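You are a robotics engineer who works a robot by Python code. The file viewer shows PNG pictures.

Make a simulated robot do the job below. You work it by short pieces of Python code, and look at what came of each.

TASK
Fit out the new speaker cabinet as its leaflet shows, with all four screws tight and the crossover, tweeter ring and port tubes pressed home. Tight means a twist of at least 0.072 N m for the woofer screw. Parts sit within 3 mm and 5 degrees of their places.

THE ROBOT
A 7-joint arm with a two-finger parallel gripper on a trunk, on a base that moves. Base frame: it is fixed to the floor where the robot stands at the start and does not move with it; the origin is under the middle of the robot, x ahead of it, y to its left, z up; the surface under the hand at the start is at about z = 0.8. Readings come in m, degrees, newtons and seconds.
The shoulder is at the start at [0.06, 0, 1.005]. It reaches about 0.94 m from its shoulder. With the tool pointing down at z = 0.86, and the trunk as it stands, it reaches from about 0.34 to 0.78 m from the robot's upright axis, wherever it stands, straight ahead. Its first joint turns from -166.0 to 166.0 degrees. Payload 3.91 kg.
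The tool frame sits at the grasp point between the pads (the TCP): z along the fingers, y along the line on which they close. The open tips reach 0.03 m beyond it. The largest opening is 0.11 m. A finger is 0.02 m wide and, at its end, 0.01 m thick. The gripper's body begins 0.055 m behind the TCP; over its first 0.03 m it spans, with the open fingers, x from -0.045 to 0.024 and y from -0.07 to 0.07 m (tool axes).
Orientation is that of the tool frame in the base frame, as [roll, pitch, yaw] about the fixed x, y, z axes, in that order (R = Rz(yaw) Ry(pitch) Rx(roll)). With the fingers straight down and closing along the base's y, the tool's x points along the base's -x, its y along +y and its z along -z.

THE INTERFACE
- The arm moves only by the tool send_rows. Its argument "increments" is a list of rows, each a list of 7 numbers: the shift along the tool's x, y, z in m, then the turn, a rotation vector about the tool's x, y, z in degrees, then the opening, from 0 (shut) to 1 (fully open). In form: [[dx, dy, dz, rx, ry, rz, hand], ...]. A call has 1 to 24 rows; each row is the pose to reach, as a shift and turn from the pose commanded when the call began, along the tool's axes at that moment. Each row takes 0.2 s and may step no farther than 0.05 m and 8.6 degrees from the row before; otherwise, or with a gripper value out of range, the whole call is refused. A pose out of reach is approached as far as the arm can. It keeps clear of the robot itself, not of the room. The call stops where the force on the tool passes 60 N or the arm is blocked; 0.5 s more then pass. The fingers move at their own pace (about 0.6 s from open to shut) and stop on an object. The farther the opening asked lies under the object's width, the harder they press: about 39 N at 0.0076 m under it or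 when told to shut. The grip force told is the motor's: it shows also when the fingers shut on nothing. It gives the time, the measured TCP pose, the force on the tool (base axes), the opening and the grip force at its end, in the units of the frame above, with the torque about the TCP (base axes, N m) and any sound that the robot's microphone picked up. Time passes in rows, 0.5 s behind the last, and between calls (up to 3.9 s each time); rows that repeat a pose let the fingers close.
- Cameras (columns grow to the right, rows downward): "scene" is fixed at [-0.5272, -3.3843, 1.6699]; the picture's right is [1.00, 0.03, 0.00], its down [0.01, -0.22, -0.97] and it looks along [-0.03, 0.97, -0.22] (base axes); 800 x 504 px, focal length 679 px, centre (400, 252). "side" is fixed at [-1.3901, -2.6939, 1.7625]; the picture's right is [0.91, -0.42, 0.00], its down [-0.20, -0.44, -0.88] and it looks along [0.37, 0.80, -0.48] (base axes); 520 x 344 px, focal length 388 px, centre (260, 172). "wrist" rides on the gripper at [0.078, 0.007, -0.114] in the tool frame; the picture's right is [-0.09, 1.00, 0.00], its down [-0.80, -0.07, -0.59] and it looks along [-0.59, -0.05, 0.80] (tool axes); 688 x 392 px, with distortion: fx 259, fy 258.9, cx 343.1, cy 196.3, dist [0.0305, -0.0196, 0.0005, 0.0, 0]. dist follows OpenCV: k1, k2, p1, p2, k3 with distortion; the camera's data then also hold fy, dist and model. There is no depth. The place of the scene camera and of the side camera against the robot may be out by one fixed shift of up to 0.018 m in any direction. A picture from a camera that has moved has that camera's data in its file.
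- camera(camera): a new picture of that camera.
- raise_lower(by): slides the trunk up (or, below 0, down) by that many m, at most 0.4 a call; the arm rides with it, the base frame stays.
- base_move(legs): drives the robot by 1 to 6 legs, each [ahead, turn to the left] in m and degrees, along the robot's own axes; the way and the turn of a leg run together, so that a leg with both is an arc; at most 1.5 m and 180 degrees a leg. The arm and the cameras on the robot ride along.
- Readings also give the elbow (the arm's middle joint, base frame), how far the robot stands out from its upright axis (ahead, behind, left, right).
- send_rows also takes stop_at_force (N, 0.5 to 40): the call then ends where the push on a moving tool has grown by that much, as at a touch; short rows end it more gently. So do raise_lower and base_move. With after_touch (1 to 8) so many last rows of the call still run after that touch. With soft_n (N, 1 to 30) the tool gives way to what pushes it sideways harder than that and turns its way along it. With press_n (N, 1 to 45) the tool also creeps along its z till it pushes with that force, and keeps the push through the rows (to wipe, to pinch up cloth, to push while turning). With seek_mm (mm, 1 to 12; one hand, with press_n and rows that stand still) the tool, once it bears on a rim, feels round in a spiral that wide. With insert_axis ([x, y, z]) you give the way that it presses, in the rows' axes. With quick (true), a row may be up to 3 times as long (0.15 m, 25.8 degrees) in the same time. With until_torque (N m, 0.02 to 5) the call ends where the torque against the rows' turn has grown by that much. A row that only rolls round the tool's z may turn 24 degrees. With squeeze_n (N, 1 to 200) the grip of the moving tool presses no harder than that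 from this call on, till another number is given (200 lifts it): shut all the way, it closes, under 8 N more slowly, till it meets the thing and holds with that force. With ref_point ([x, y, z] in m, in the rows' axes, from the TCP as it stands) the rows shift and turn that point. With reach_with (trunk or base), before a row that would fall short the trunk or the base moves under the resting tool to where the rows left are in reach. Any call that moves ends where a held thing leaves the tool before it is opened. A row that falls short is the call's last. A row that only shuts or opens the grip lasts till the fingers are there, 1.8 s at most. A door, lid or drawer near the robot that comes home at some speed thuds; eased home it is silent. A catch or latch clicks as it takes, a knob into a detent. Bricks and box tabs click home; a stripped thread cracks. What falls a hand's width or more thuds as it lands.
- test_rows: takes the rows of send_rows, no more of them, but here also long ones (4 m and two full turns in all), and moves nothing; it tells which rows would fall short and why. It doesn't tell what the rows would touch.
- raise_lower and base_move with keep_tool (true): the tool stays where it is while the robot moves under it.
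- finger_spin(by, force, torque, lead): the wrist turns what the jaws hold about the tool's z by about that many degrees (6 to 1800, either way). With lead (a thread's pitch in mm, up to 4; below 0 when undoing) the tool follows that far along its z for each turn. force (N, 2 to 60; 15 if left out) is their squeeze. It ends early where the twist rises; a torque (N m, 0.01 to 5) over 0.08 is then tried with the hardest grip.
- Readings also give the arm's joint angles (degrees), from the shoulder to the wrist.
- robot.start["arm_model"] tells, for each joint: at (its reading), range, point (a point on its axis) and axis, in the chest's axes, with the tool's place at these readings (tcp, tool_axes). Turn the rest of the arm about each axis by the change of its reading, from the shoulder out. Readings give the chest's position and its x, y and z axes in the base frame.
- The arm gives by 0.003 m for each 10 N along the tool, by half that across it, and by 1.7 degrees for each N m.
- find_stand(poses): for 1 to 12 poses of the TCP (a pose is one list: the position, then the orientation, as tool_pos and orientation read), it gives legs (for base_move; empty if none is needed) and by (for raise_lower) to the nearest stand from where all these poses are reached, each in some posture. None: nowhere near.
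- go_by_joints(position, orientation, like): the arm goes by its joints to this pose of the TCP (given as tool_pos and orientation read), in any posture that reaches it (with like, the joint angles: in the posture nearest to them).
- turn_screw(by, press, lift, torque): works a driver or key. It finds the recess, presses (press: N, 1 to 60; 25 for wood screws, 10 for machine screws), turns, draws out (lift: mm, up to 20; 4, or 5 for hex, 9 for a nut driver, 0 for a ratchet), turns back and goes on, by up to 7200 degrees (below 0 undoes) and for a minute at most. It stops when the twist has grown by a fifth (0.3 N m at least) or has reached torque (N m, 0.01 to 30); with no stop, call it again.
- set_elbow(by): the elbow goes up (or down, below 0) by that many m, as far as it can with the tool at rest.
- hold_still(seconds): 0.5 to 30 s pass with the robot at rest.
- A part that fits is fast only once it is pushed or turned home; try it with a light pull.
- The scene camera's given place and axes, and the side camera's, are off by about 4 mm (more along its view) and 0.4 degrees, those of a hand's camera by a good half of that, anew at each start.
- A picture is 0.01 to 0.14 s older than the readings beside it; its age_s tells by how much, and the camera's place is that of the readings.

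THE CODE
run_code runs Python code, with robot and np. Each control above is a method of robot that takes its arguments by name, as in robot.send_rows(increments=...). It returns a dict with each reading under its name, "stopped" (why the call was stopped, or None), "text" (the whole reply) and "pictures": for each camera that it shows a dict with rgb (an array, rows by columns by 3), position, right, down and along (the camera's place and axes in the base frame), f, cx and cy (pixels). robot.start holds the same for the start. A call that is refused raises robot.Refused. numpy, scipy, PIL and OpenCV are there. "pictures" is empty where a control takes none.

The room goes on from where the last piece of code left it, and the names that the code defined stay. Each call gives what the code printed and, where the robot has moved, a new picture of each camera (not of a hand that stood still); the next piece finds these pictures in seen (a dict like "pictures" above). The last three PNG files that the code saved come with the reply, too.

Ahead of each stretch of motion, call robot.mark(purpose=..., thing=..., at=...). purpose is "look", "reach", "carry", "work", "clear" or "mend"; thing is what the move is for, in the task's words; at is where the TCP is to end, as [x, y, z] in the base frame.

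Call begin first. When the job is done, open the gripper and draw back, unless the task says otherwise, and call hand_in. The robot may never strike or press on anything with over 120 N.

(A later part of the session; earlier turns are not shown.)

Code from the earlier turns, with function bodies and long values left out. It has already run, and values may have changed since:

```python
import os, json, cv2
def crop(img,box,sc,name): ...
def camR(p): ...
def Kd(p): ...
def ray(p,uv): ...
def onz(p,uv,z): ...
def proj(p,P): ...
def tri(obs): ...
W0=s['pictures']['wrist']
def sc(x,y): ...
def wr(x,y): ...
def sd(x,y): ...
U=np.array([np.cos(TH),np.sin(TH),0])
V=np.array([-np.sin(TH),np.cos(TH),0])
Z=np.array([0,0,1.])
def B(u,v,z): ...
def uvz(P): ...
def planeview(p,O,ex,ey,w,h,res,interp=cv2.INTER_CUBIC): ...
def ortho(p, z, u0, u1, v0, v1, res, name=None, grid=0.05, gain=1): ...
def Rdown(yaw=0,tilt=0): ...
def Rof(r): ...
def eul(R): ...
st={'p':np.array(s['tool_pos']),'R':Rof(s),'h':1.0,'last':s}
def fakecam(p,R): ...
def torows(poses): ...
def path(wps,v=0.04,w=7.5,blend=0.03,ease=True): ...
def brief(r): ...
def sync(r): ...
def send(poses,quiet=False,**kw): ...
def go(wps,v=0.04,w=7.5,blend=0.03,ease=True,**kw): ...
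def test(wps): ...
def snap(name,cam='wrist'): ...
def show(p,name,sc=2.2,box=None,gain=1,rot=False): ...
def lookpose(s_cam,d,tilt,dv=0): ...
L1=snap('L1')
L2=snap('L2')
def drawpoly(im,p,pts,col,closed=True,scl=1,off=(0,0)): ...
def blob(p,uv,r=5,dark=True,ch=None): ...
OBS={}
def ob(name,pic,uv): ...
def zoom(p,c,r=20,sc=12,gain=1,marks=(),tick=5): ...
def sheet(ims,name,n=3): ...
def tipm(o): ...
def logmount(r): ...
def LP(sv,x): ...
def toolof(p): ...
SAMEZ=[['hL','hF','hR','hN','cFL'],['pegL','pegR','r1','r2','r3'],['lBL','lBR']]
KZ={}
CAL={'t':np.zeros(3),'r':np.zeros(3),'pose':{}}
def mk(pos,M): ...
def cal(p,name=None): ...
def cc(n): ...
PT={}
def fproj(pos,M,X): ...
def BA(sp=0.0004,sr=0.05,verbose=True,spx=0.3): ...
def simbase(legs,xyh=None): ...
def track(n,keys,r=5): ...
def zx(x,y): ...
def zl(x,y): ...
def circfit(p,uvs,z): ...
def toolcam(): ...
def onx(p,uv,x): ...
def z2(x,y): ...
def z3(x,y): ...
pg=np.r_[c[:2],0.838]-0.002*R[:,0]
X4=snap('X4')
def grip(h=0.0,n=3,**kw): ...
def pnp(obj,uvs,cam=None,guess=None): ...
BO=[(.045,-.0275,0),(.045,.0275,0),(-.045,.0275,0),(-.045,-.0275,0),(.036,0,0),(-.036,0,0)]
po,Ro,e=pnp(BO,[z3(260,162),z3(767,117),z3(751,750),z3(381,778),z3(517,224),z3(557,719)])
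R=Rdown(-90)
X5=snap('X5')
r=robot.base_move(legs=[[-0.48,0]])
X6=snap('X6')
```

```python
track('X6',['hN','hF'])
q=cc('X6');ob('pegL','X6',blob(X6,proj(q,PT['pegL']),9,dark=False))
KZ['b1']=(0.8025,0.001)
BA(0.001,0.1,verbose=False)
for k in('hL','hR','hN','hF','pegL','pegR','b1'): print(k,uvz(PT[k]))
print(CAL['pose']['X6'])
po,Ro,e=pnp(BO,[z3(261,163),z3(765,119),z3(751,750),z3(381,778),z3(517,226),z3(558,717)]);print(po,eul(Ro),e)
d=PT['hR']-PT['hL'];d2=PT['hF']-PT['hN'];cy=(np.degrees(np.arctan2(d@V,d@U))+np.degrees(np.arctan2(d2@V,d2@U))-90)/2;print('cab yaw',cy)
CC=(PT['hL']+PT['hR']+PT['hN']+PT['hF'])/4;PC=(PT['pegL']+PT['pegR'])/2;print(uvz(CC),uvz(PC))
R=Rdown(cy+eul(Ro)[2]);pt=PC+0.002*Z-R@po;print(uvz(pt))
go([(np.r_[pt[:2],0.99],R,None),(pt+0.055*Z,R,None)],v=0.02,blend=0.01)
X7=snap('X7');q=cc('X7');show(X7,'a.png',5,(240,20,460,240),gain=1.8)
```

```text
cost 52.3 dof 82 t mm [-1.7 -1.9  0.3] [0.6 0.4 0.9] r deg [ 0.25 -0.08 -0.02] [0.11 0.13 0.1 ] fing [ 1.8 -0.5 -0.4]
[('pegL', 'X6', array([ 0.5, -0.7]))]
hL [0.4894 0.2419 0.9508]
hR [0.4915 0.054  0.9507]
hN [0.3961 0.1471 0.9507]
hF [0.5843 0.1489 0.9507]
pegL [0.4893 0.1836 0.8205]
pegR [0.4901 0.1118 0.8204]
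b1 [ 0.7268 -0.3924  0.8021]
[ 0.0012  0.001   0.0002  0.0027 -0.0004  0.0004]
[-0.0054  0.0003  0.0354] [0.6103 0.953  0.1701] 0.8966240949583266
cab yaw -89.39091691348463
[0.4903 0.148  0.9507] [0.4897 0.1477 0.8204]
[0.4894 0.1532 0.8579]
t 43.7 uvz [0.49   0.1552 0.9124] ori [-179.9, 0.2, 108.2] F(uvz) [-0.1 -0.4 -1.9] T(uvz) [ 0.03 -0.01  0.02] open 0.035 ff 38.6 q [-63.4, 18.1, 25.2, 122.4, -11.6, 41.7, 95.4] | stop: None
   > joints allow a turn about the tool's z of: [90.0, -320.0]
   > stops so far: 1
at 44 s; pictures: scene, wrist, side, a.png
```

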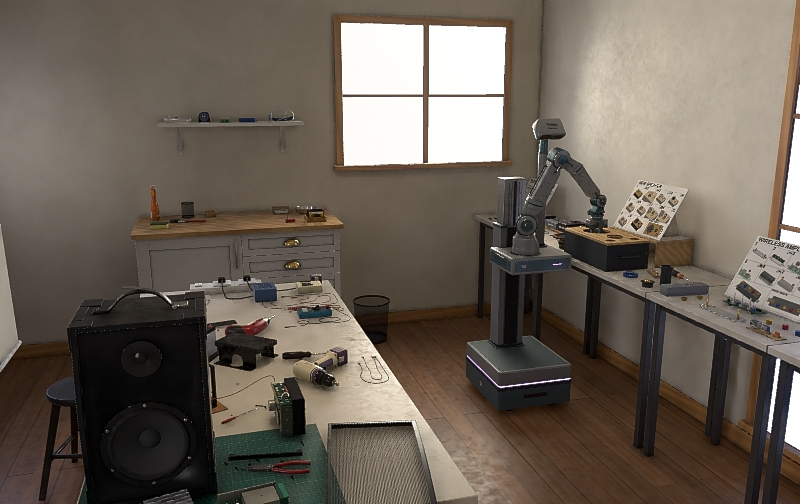

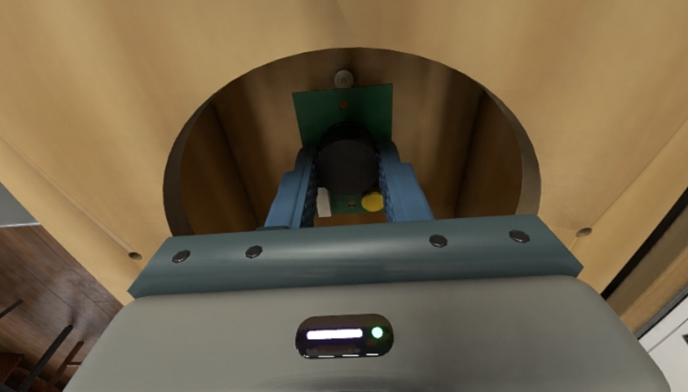

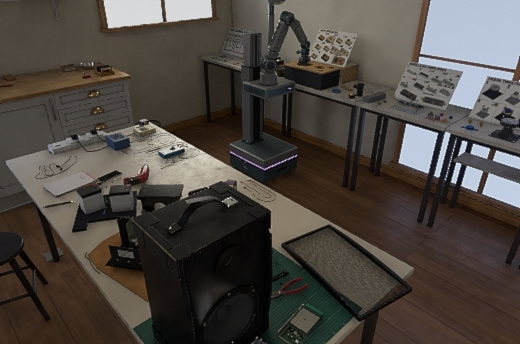

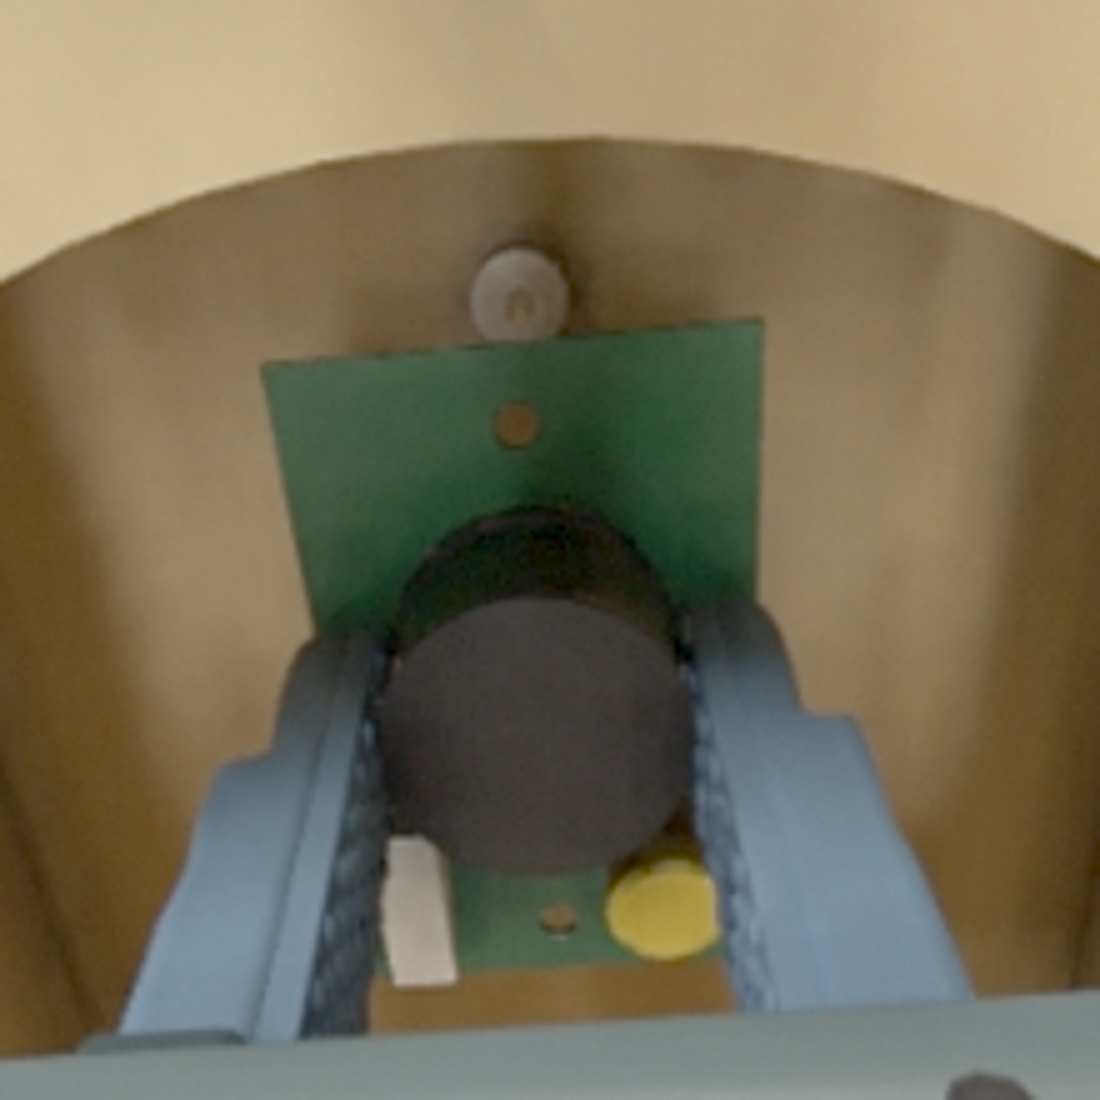

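```python
ob('pegL','X7',(240+519/5-.4,20+296/5-.4))
ob('hN','X7',blob(X7,(134,256),9));ob('hF','X7',blob(X7,(586,232),9))
BA(0.001,0.1,verbose=False)
q=cc('X7');print(CAL['pose']['X7'],uvz(q['tp']),uvz(st['p']),eul(q['tR']),eul(st['R']))
po,Ro,e=pnp(BO,[z3(261,163),z3(765,119),z3(751,750),z3(381,778),z3(517,226),z3(558,717)])
H=[q['tp']+q['tR']@(po+Ro@[x,0,0]) for x in(.036,-.036)]
print(uvz(PT['pegL']-H[0]),uvz(PT['pegR']-H[1]),uvz(onz(q,OBS['pegL']['X7'],PT['pegL'][2])-H[0]))
sheet([zoom(X7,OBS[k]['X7'],14,14,1.5,[OBS[k]['X7'],proj(q,PT[k])]) for k in('pegL','hN','hF')],'a.png')
```

```text
cost 58.5 dof 88 t mm [-1.9 -2.2  0.5] [0.6 0.3 0.9] r deg [ 0.17 -0.06 -0.03] [0.1  0.13 0.09] fing [ 1.6 -0.5 -0.4]
[('pegL', 'X6', array([ 0.6, -0.9]))]
[-0.0004 -0.0015 -0.0007 -0.0005  0.0003  0.0005] [0.4902 0.1529 0.9137] [0.4894 0.1532 0.9129] [-179.9609    0.0078  108.2703] [180.       0.     108.0791]
[-0.0001  0.0007 -0.0583] [-0.0005  0.0008 -0.0571] [ 0.0001  0.0008 -0.0583]
at 44 s; pictures: a.png
```

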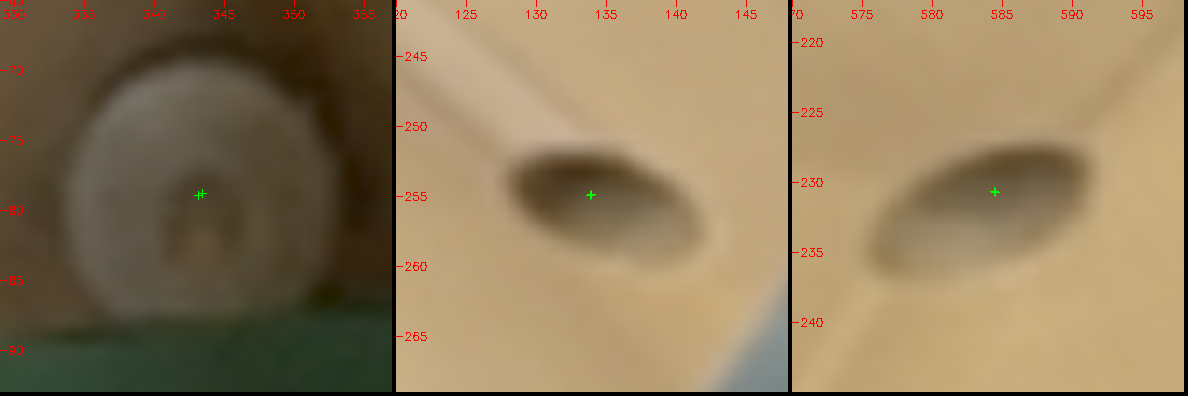

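```python
ob('hN','X7',(135.2,255.9));ob('hF','X7',(583.6,232.0))
BA(0.001,0.1,verbose=False);q=cc('X7')
po,Ro,e=pnp(BO,[z3(261,163),z3(765,119),z3(751,750),z3(381,778),z3(517,226),z3(558,717)])
H=[q['tp']+q['tR']@(po+Ro@[x,0,0]) for x in(.036,-.036)]
off=(PT['pegL']-H[0]+PT['pegR']-H[1])/2;print(uvz(off))
seat=st['p']+off+0.002*Z;print(uvz(seat))
go([(seat+0.018*Z,None,None)],v=0.016)
r=go([(seat-0.002*Z,None,None)],v=0.003,ease=False,stop_at_force=5)
X8=snap('X8');show(X8,'a.png',5,(240,20,460,240),gain=2.2)
```

```text
cost 61.2 dof 88 t mm [-1.9 -2.2  0.4] [0.6 0.3 0.9] r deg [ 0.16 -0.04 -0.04] [0.1  0.13 0.09] fing [ 1.6 -0.5 -0.4]
[('pegL', 'X6', array([ 0.6, -1.2]))]
[-0.0002  0.0004 -0.0581]
[0.4892 0.1535 0.8567]
t 45.0 uvz [0.4909 0.1548 0.8743] ori [180.0, 0.2, 108.3] F(uvz) [-0.   0.3 -1.2] T(uvz) [-0.06  0.02  0.  ] open 0.035 ff 39.0 q [-65.5, 22.6, 23.0, 124.0, -15.0, 36.0, 98.3] | stop: None
   > joints allow a turn about the tool's z of: [100.0, -320.0]
   > stops so far: 1
t 47.0 uvz [0.4898 0.1566 0.8588] ori [-179.9, 0.1, 108.3] F(uvz) [ 0.3  4.3 -5. ] T(uvz) [-0.02  0.05 -0.03] open 0.035 ff 38.9 q [-66.5, 24.5, 21.9, 124.6, -16.2, 33.6, 99.5] | stop: stopped in row 7: the force on the tool changed by as much as was asked; the commanded pose now lies on the row's line, as far along as the tool got
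   > joints allow a turn about the tool's z of: [100.0, -320.0]
   > heard: snap
   > stops so far: 1
   > stopped in row 7: the force on the tool changed by as much as was asked; the commanded pose now lies on the row's line, as far along as the tool got
at 47 s; pictures: scene, wrist, side, a.png
```

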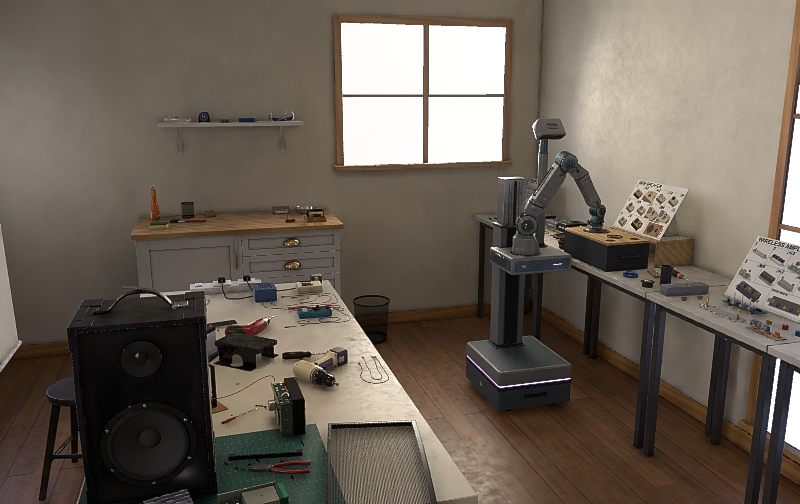

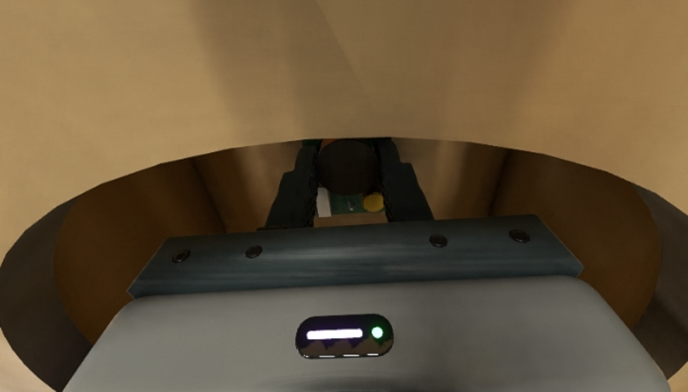

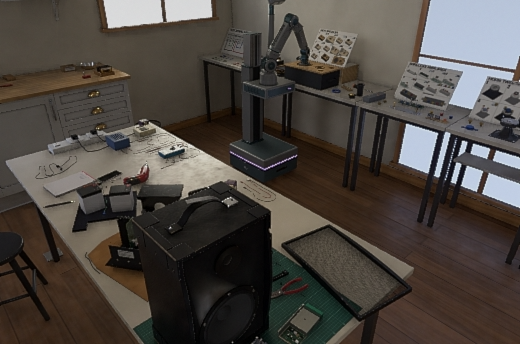

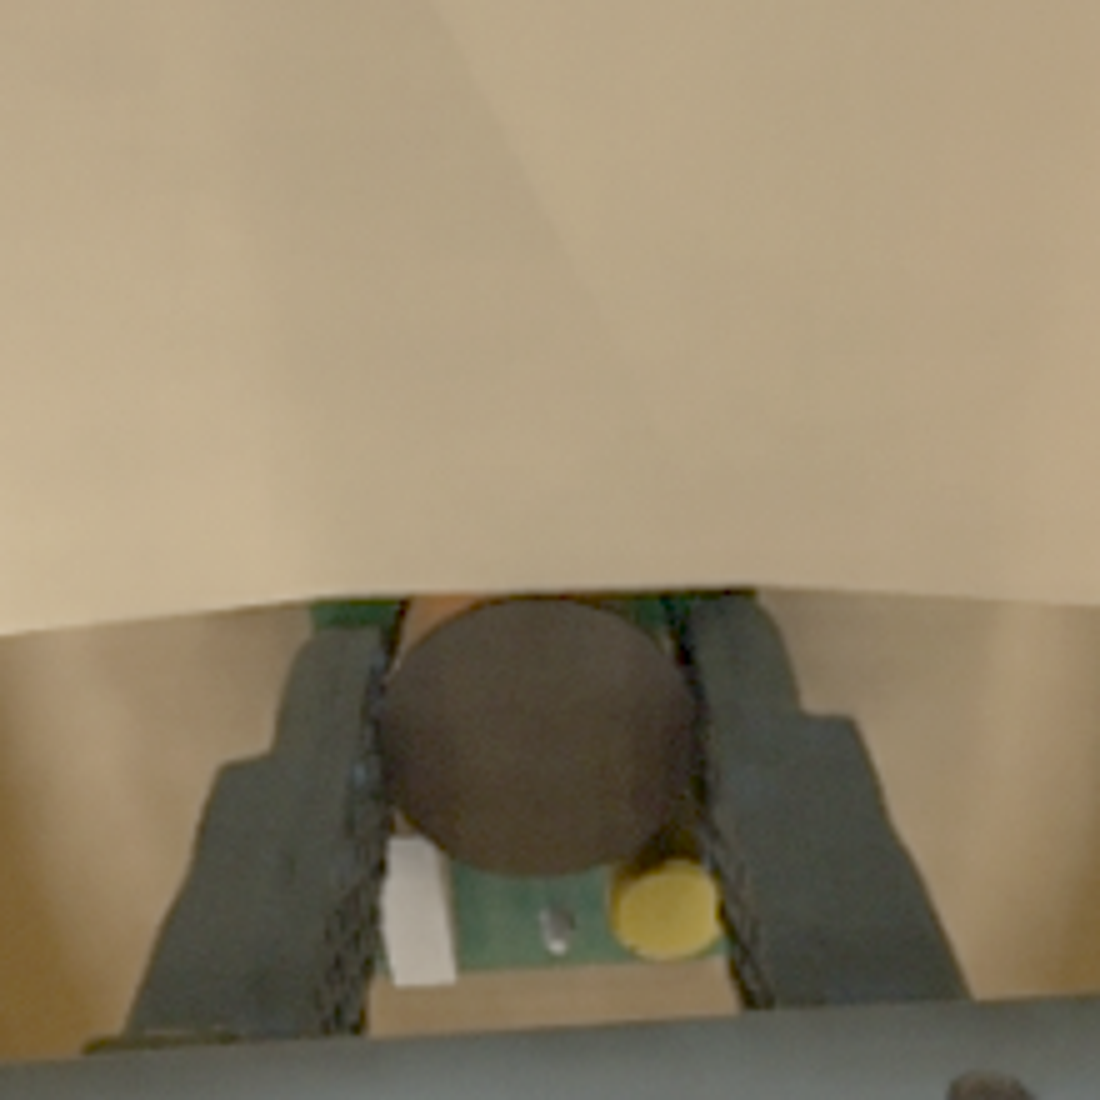

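```python
st['p']=np.r_[seat[:2],st['p'][2]];st['R']=R
robot.mark(purpose='work',thing='crossover',at=list(st['p']))
p0=st['p'].copy()
r=send([(p0-0.003*Z,R,0),(p0-0.0055*Z,R,0),(p0-0.0055*Z,R,0)])
r=send([(p0-0.002*Z,R,0),(p0+0.0005*Z,R,0),(p0+0.0005*Z,R,0)])
```

```text
t 47.6 uvz [0.4898 0.1566 0.8588] ori [-179.9, 0.1, 108.3] F(uvz) [-1.   2.6  8.1] T(uvz) [ 0.04  0.16 -0.01] open 0.035 ff 39.0 q [-66.6, 24.7, 21.9, 124.4, -16.3, 33.6, 99.5] | stop: None
   > joints allow a turn about the tool's z of: [100.0, -320.0]
   > stops so far: 1
t 48.3 uvz [0.4898 0.1566 0.8588] ori [-179.9, 0.1, 108.3] F(uvz) [ 0.   0.7 -9. ] T(uvz) [ 0.02 -0.03  0.01] open 0.035 ff 39.3 q [-66.5, 24.5, 21.9, 124.6, -16.2, 33.6, 99.4] | stop: None
   > joints allow a turn about the tool's z of: [100.0, -320.0]
   > stops so far: 1
at 48 s; pictures: scene, wrist, side
```

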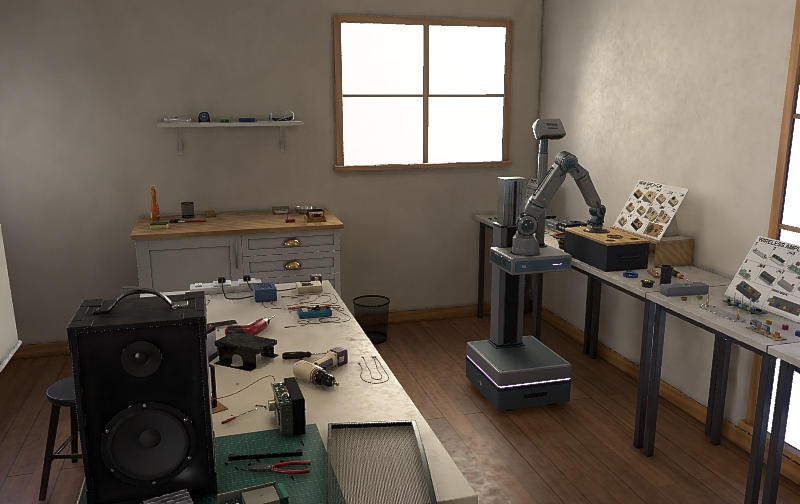

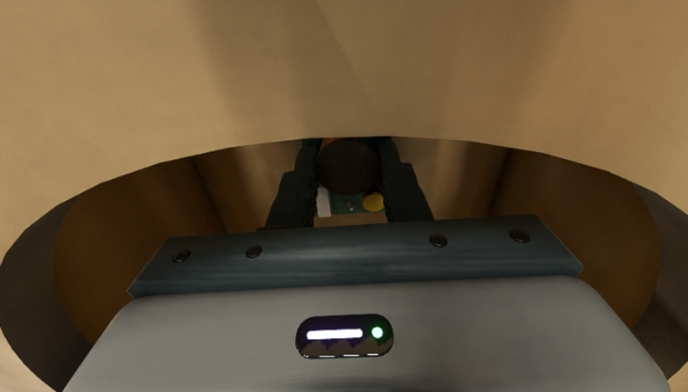

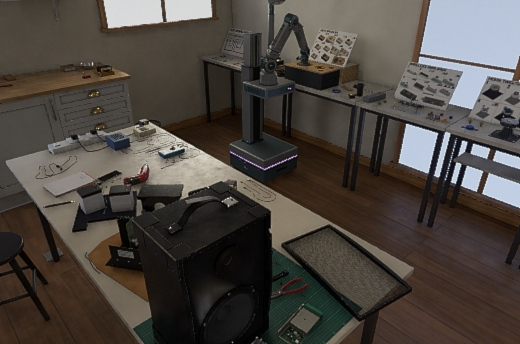

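```python
robot.mark(purpose='clear',thing='crossover',at=list(p0+0.14*Z))
send([(p0-0.002*Z,R,0.0),(p0-0.002*Z,R,0.52),(p0-0.002*Z,R,0.52)],quiet=True)
robot.mark(purpose='reach',thing='gasket',at=list(B(0.70,0.50,0.87)))
ps=path([(p0+0.06*Z,R,None),(p0+0.15*Z,R,None),(B(0.53,0.27,1.09),Rdown(0,-12),0.6)],v=0.035,blend=0.03)
send(ps)
r=robot.base_move(legs=[[-0.20,0]])
brief(r);print(r['robot x, y, heading'],uvz(r['chest position']));sync(r)
G1=snap('G1');show(G1,'a.png',2.4,gain=1.4)
```

```text
t 53.4 uvz [0.5309 0.2702 1.0925] ori [-180.0, -11.9, -162.8] F(uvz) [0.1 0.2 0.5] T(uvz) [-0.   -0.01 -0.01] open 0.0658 ff 0.0 q [-66.2, 21.2, 44.5, 90.1, -10.7, 85.9, 22.1] | stop: None
   > joints allow a turn about the tool's z of: [160.0, -230.0]
   > stops so far: 1
t 55.2 uvz [0.5285 0.4726 1.0908] ori [-180.0, -11.9, -162.8] F(uvz) [ 0.3  0.6 -0.2] T(uvz) [ 0.01 -0.01  0.02] open 0.0658 ff 0.1 q [-66.2, 21.2, 44.5, 90.1, -10.7, 85.9, 22.2] | stop: None
   > stops so far: 1
[-0.0493, 0.4549, -72.8] [0.0879 0.4466 1.0042]
at 55 s; pictures: scene, wrist, side, a.png
```

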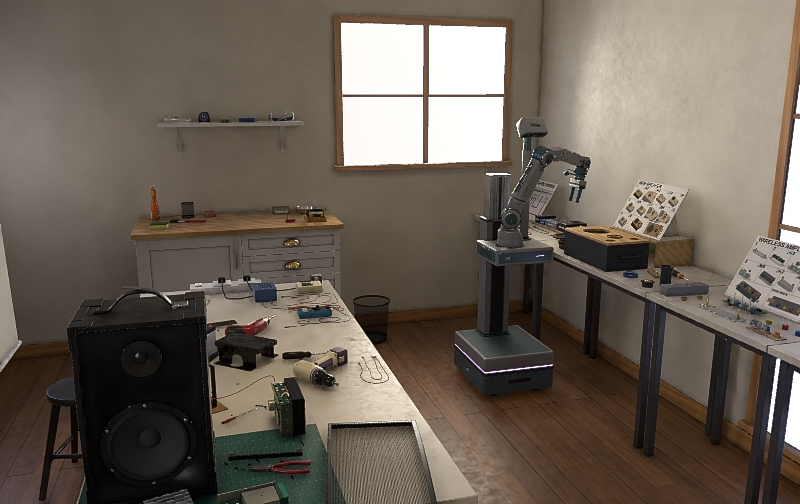

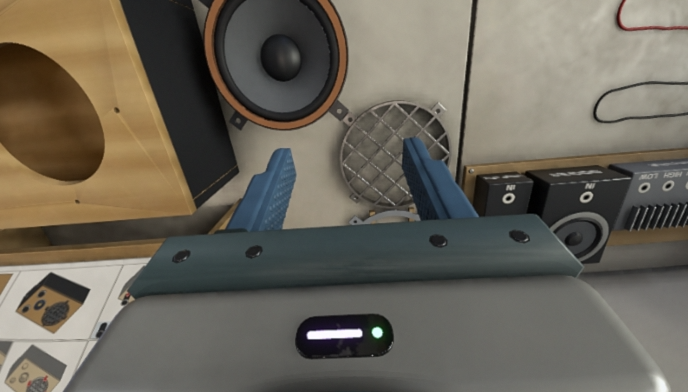

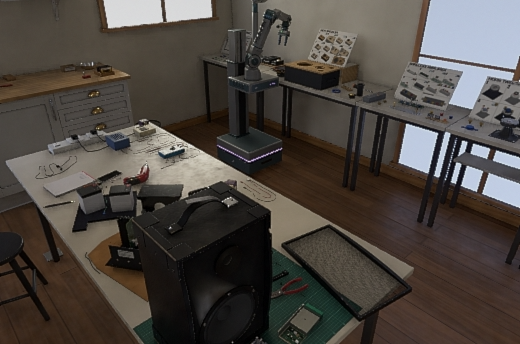

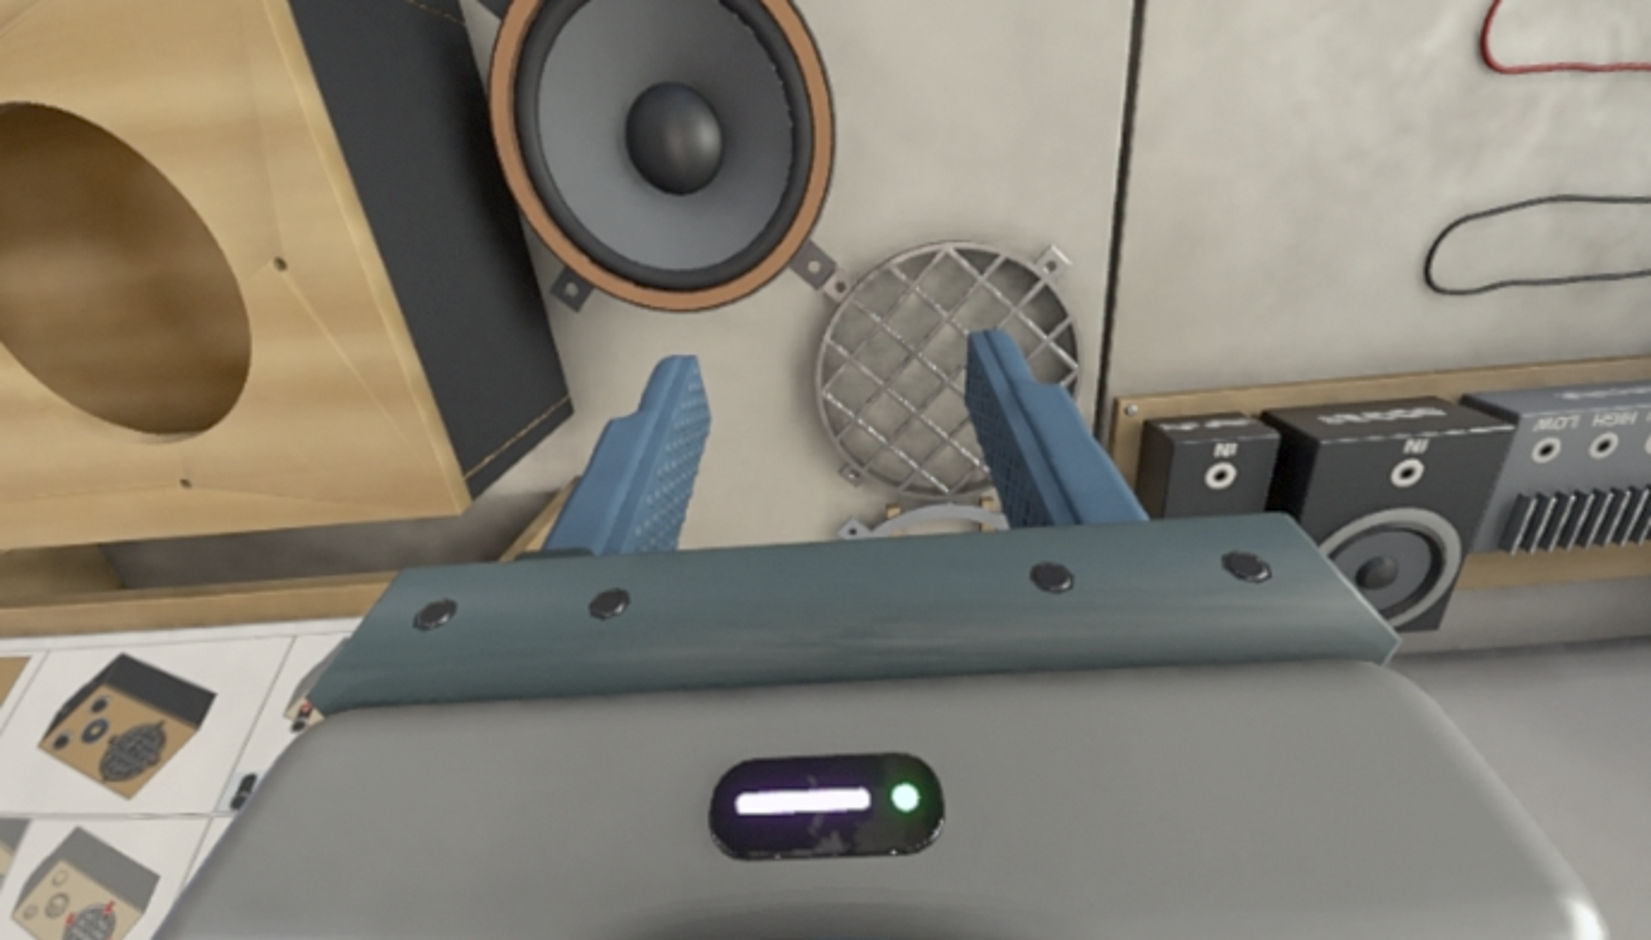

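```python
ims=[zoom(W0,(640,120),48,9,1.5,tick=10),zoom(G1,(385,170),75,6,1.3,tick=10),zoom(L2,(640,40),48,9,1.8,tick=10),zoom(W0,(635,30),50,9,1.8,tick=10)]
sheet(ims,'a.png',2)
show(L1,'b.png',8,(110,50,345,150),gain=1.0)
```

```text
at 55 s; pictures: a.png, b.png
```

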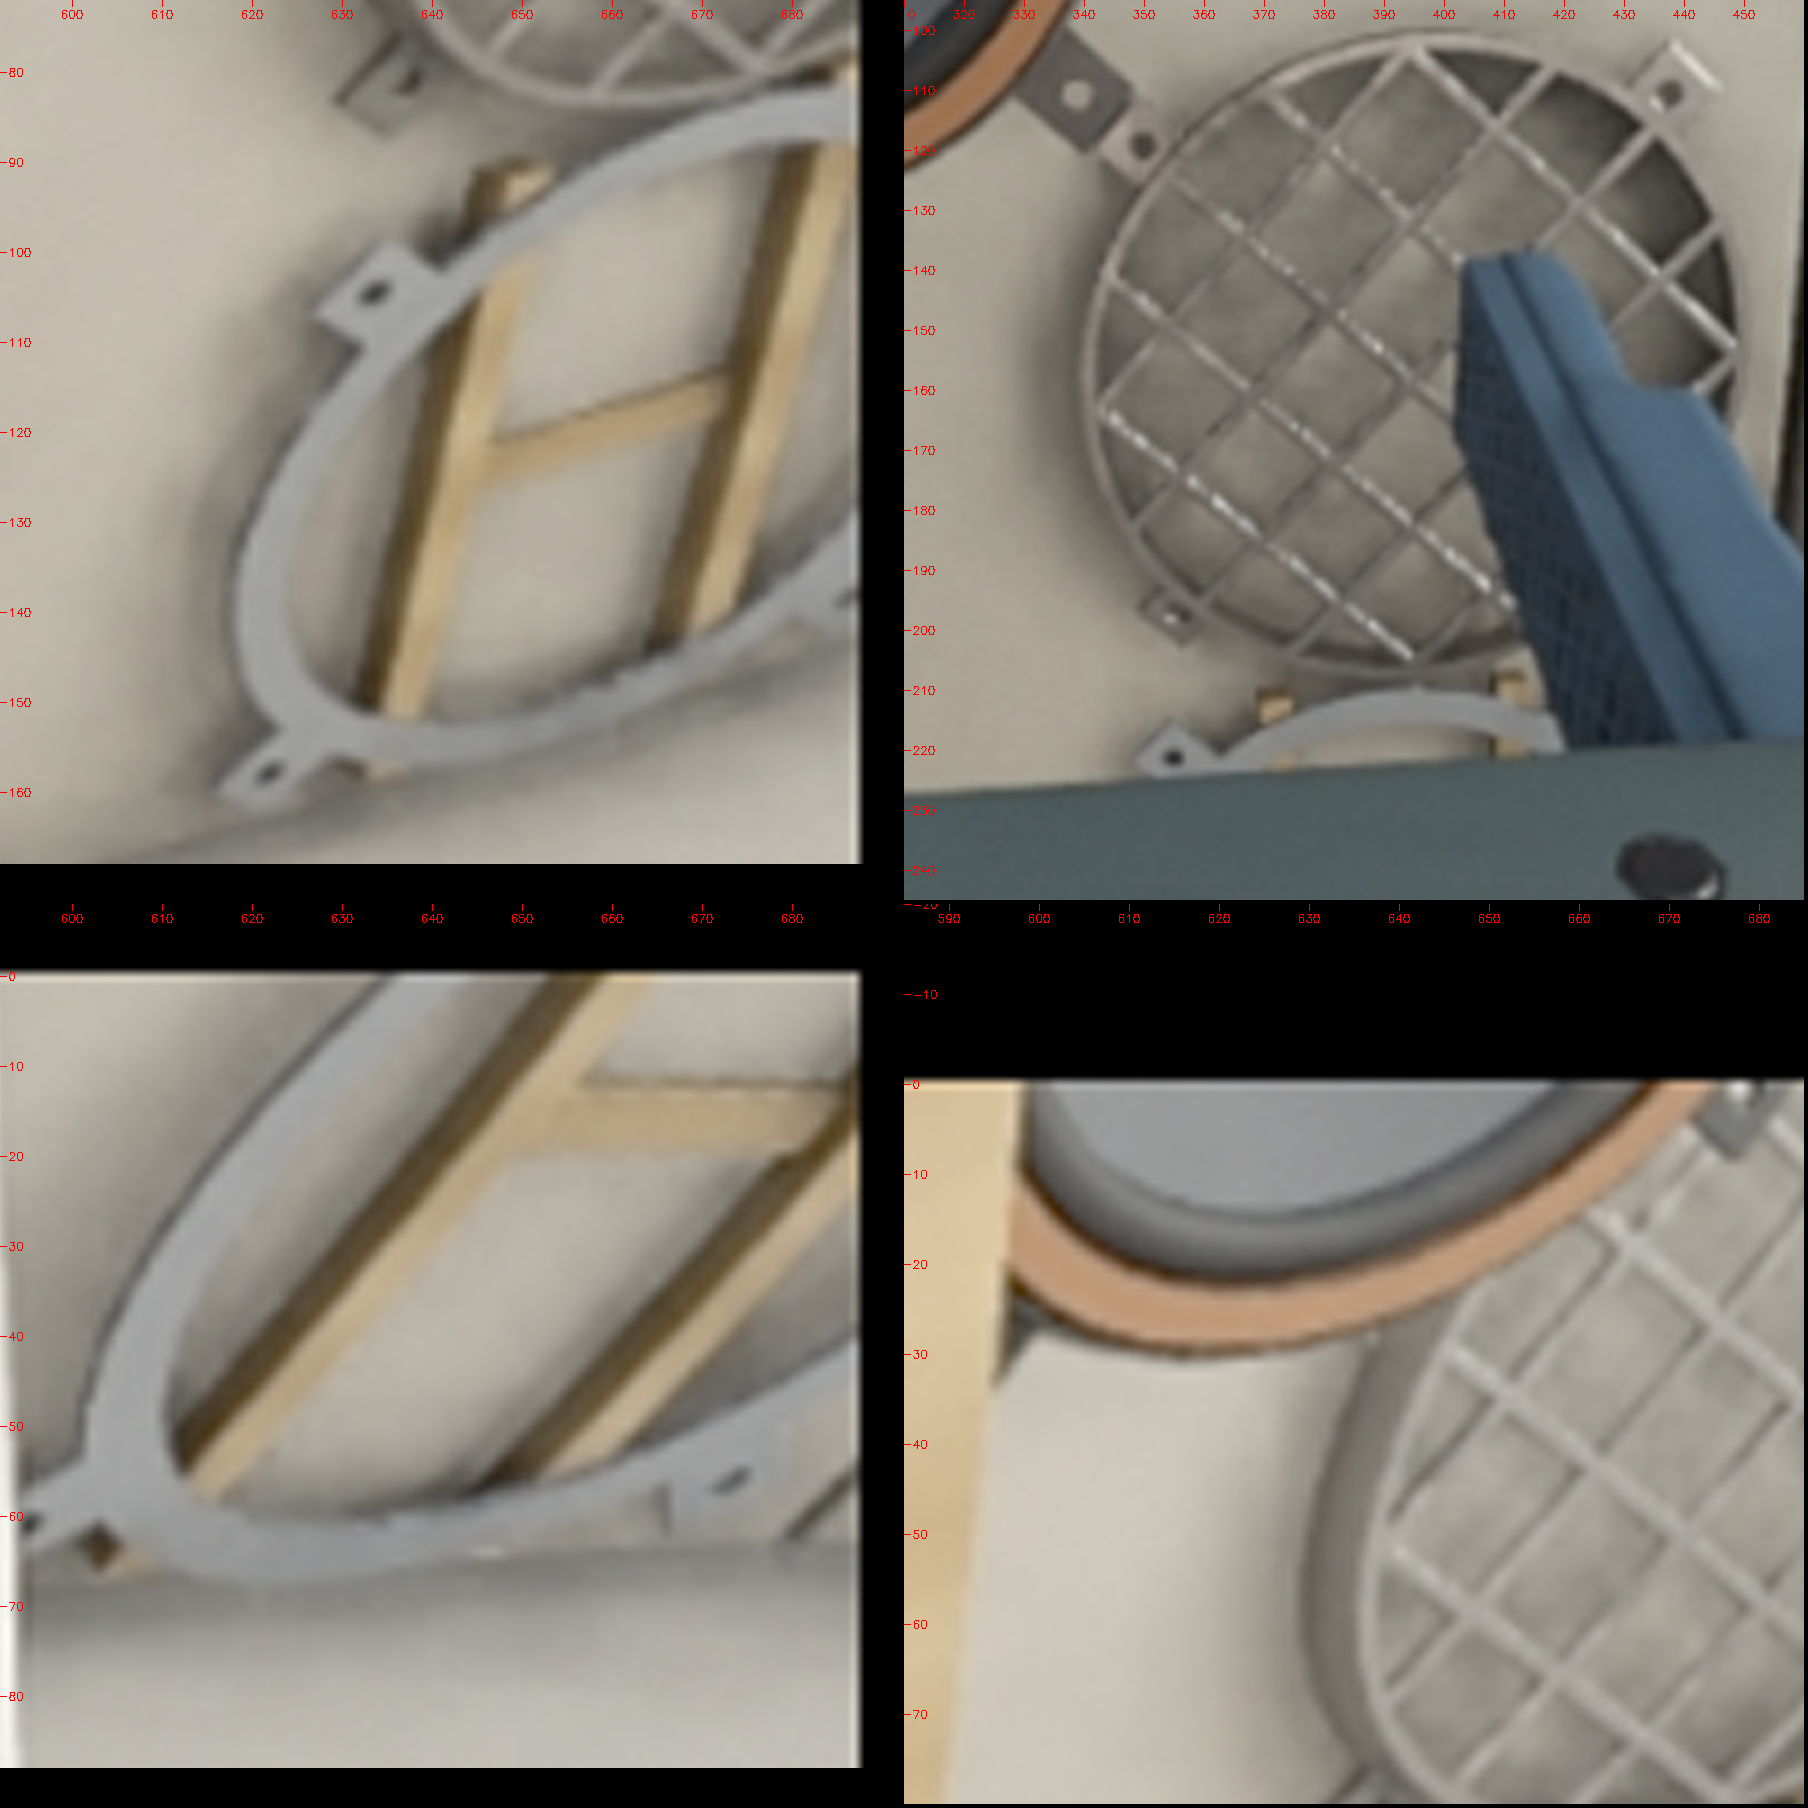

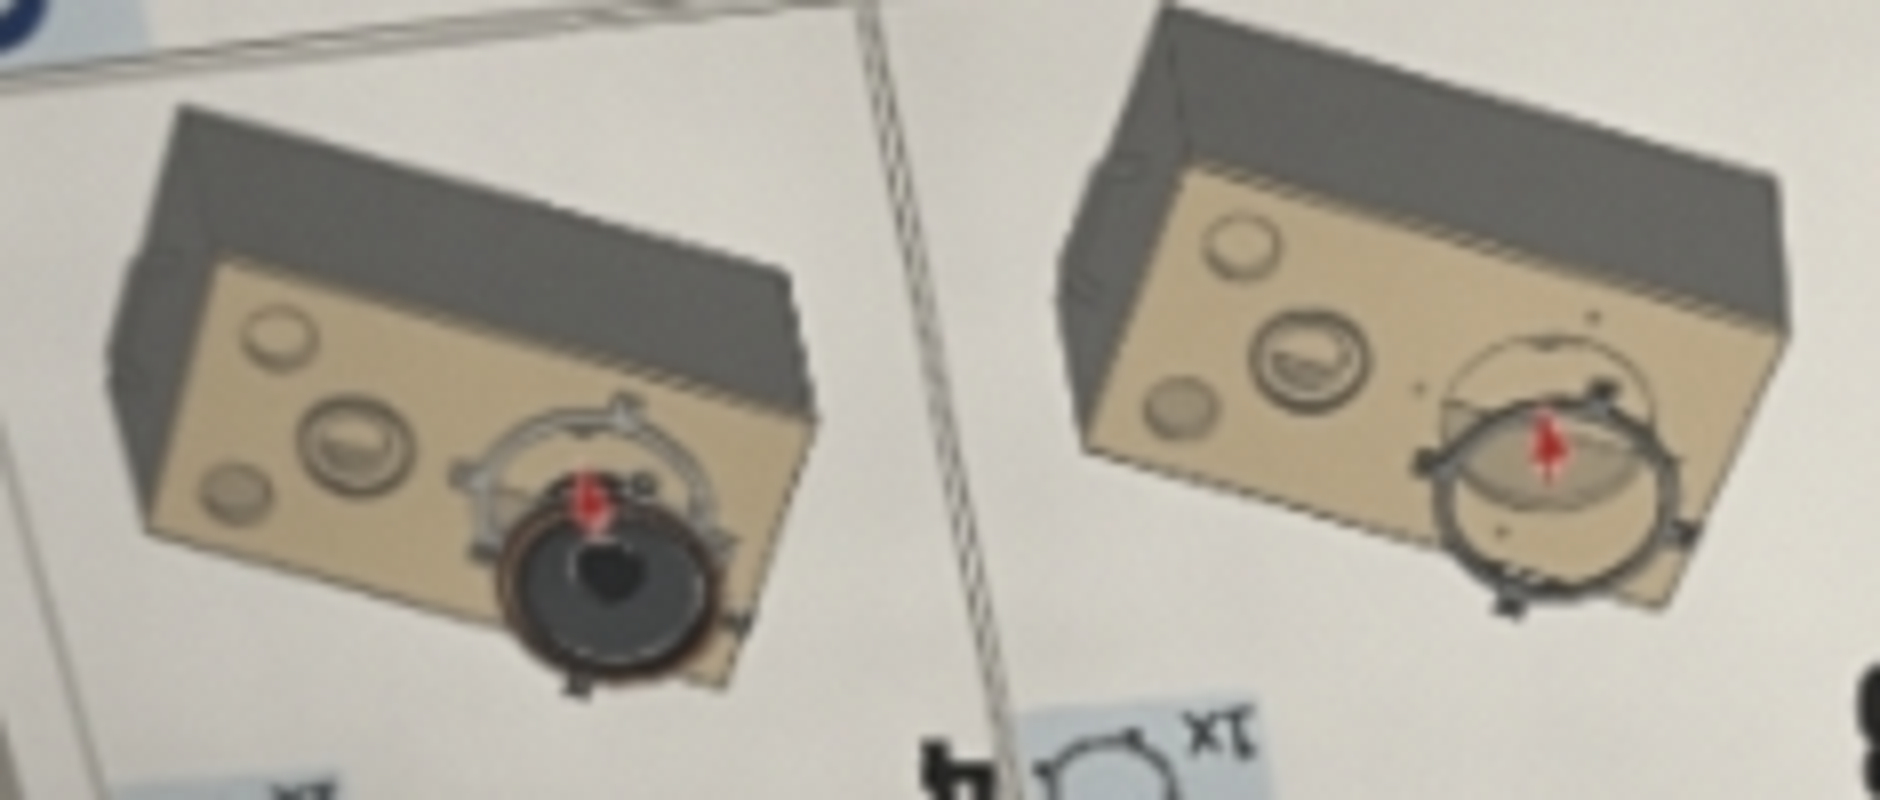

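```python
def za(x,y): return (592+x/9,72+y/9)
def zb(x,y): return (310+(x-904)/6,95+y/6)
def zc(x,y): return (592+x/9,-8+(y-904)/9)
def zd(x,y): return (585+(x-904)/9,-20+(y-904)/9)
ob('g1','W0',za(374,293));ob('g1','G1',zb(1174,758))
ob('g2','W0',za(268,773));ob('g2','L2',zc(31,1523))
ob('g3','W0',za(850,600));ob('g3','L2',zc(733,1480))
ob('w2','G1',zb(1077,94));ob('w2','W0',zd(1743,1090))
ob('k1','G1',zb(1174,616));ob('k1','W0',za(405,78))
SAMEZ.append(['g1','g2','g3'])
track('G1',['hL','hF'])
BA(0.001,0.1,verbose=False)
for k in('g1','g2','g3','w2','k1','hL','hF'): print(k,uvz(PT[k]))
ortho(cc('G1'),0.802,0.33,0.78,0.28,0.68,0.0004,'a.png',0.05,1.3);
```

```text
cost 75.1 dof 100 t mm [-1.9 -2.1  0.4] [0.5 0.3 0.9] r deg [ 0.2  -0.03 -0.05] [0.08 0.12 0.08] fing [ 1.7 -0.5 -0.5]
[('pegL', 'X6', array([ 0.6, -1.2]))]
g1 [0.7147 0.4677 0.8141]
g2 [0.8471 0.4689 0.8142]
g3 [0.8467 0.6016 0.8141]
w2 [0.5165 0.4587 0.8736]
k1 [0.6695 0.4709 0.8075]
hL [0.4894 0.2421 0.9512]
hF [0.5841 0.1492 0.9512]
at 55 s; pictures: a.png
```

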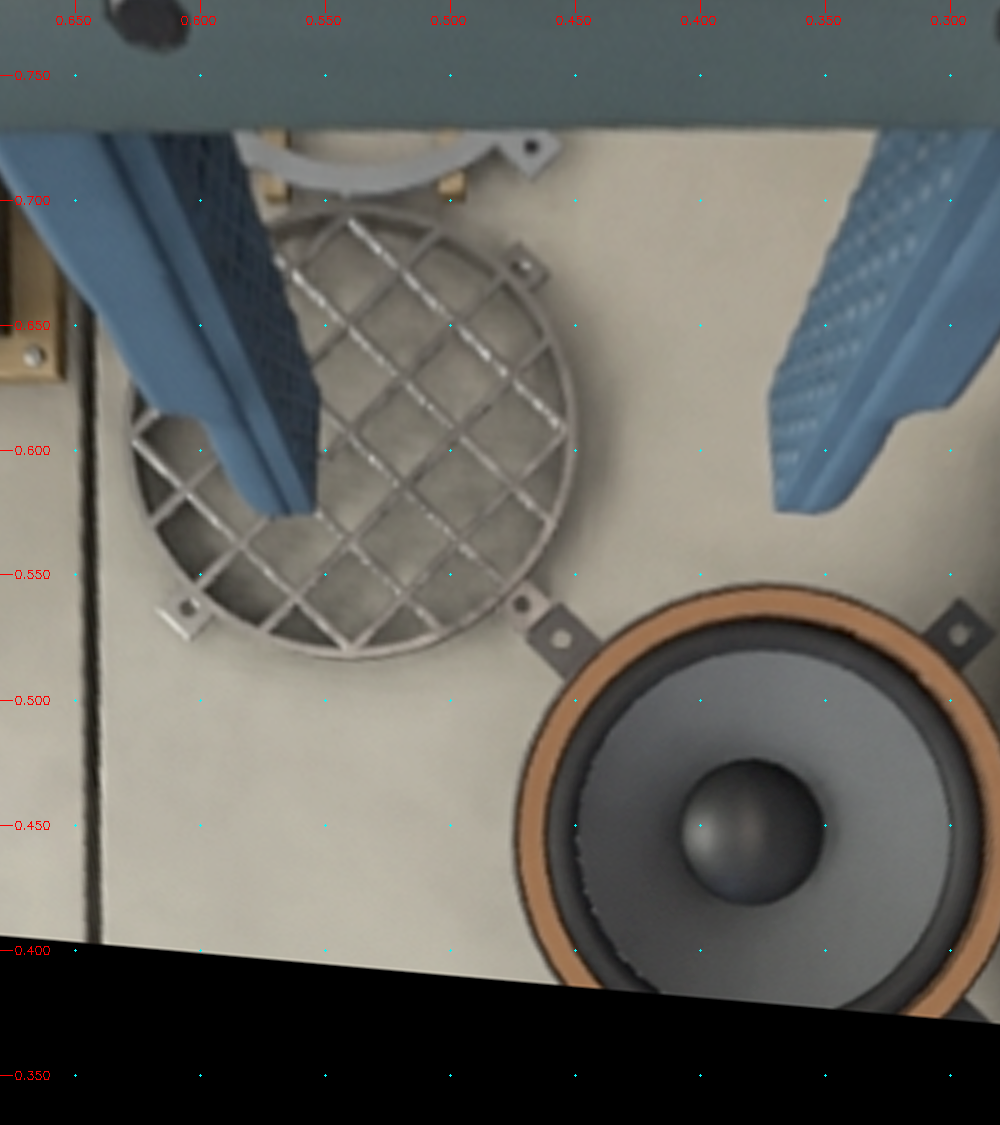

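```python
R=Rdown(0);p=B(0.778,0.458,0.89)
w=[(B(0.76,0.459,0.95),R,0.35),(p,R,0.3)]
test(w)
robot.mark(purpose='reach',thing='gasket',at=list(B(0.781,0.457,0.842)))
go(w,v=0.035,blend=0.04)
G2=snap('G2');show(G2,'a.png',2.4,gain=1.4)
ortho(cc('G2'),0.814,0.68,0.88,0.42,0.64,0.0002,'b.png',0.02,1.3);
```

```text
every row is in reach
t 58.1 uvz [0.7797 0.4589 0.8912] ori [-179.9, -0.1, -162.7] F(uvz) [0.  0.7 0.3] T(uvz) [-0.    0.02  0.01] open 0.0328 ff 0.0 q [-84.1, 63.5, 32.4, 45.7, -29.5, 76.8, 17.6] | stop: None
   > joints allow a turn about the tool's z of: [170.0, -200.0]
   > stops so far: 1
at 58 s; pictures: scene, wrist, side, a.png, b.png
```

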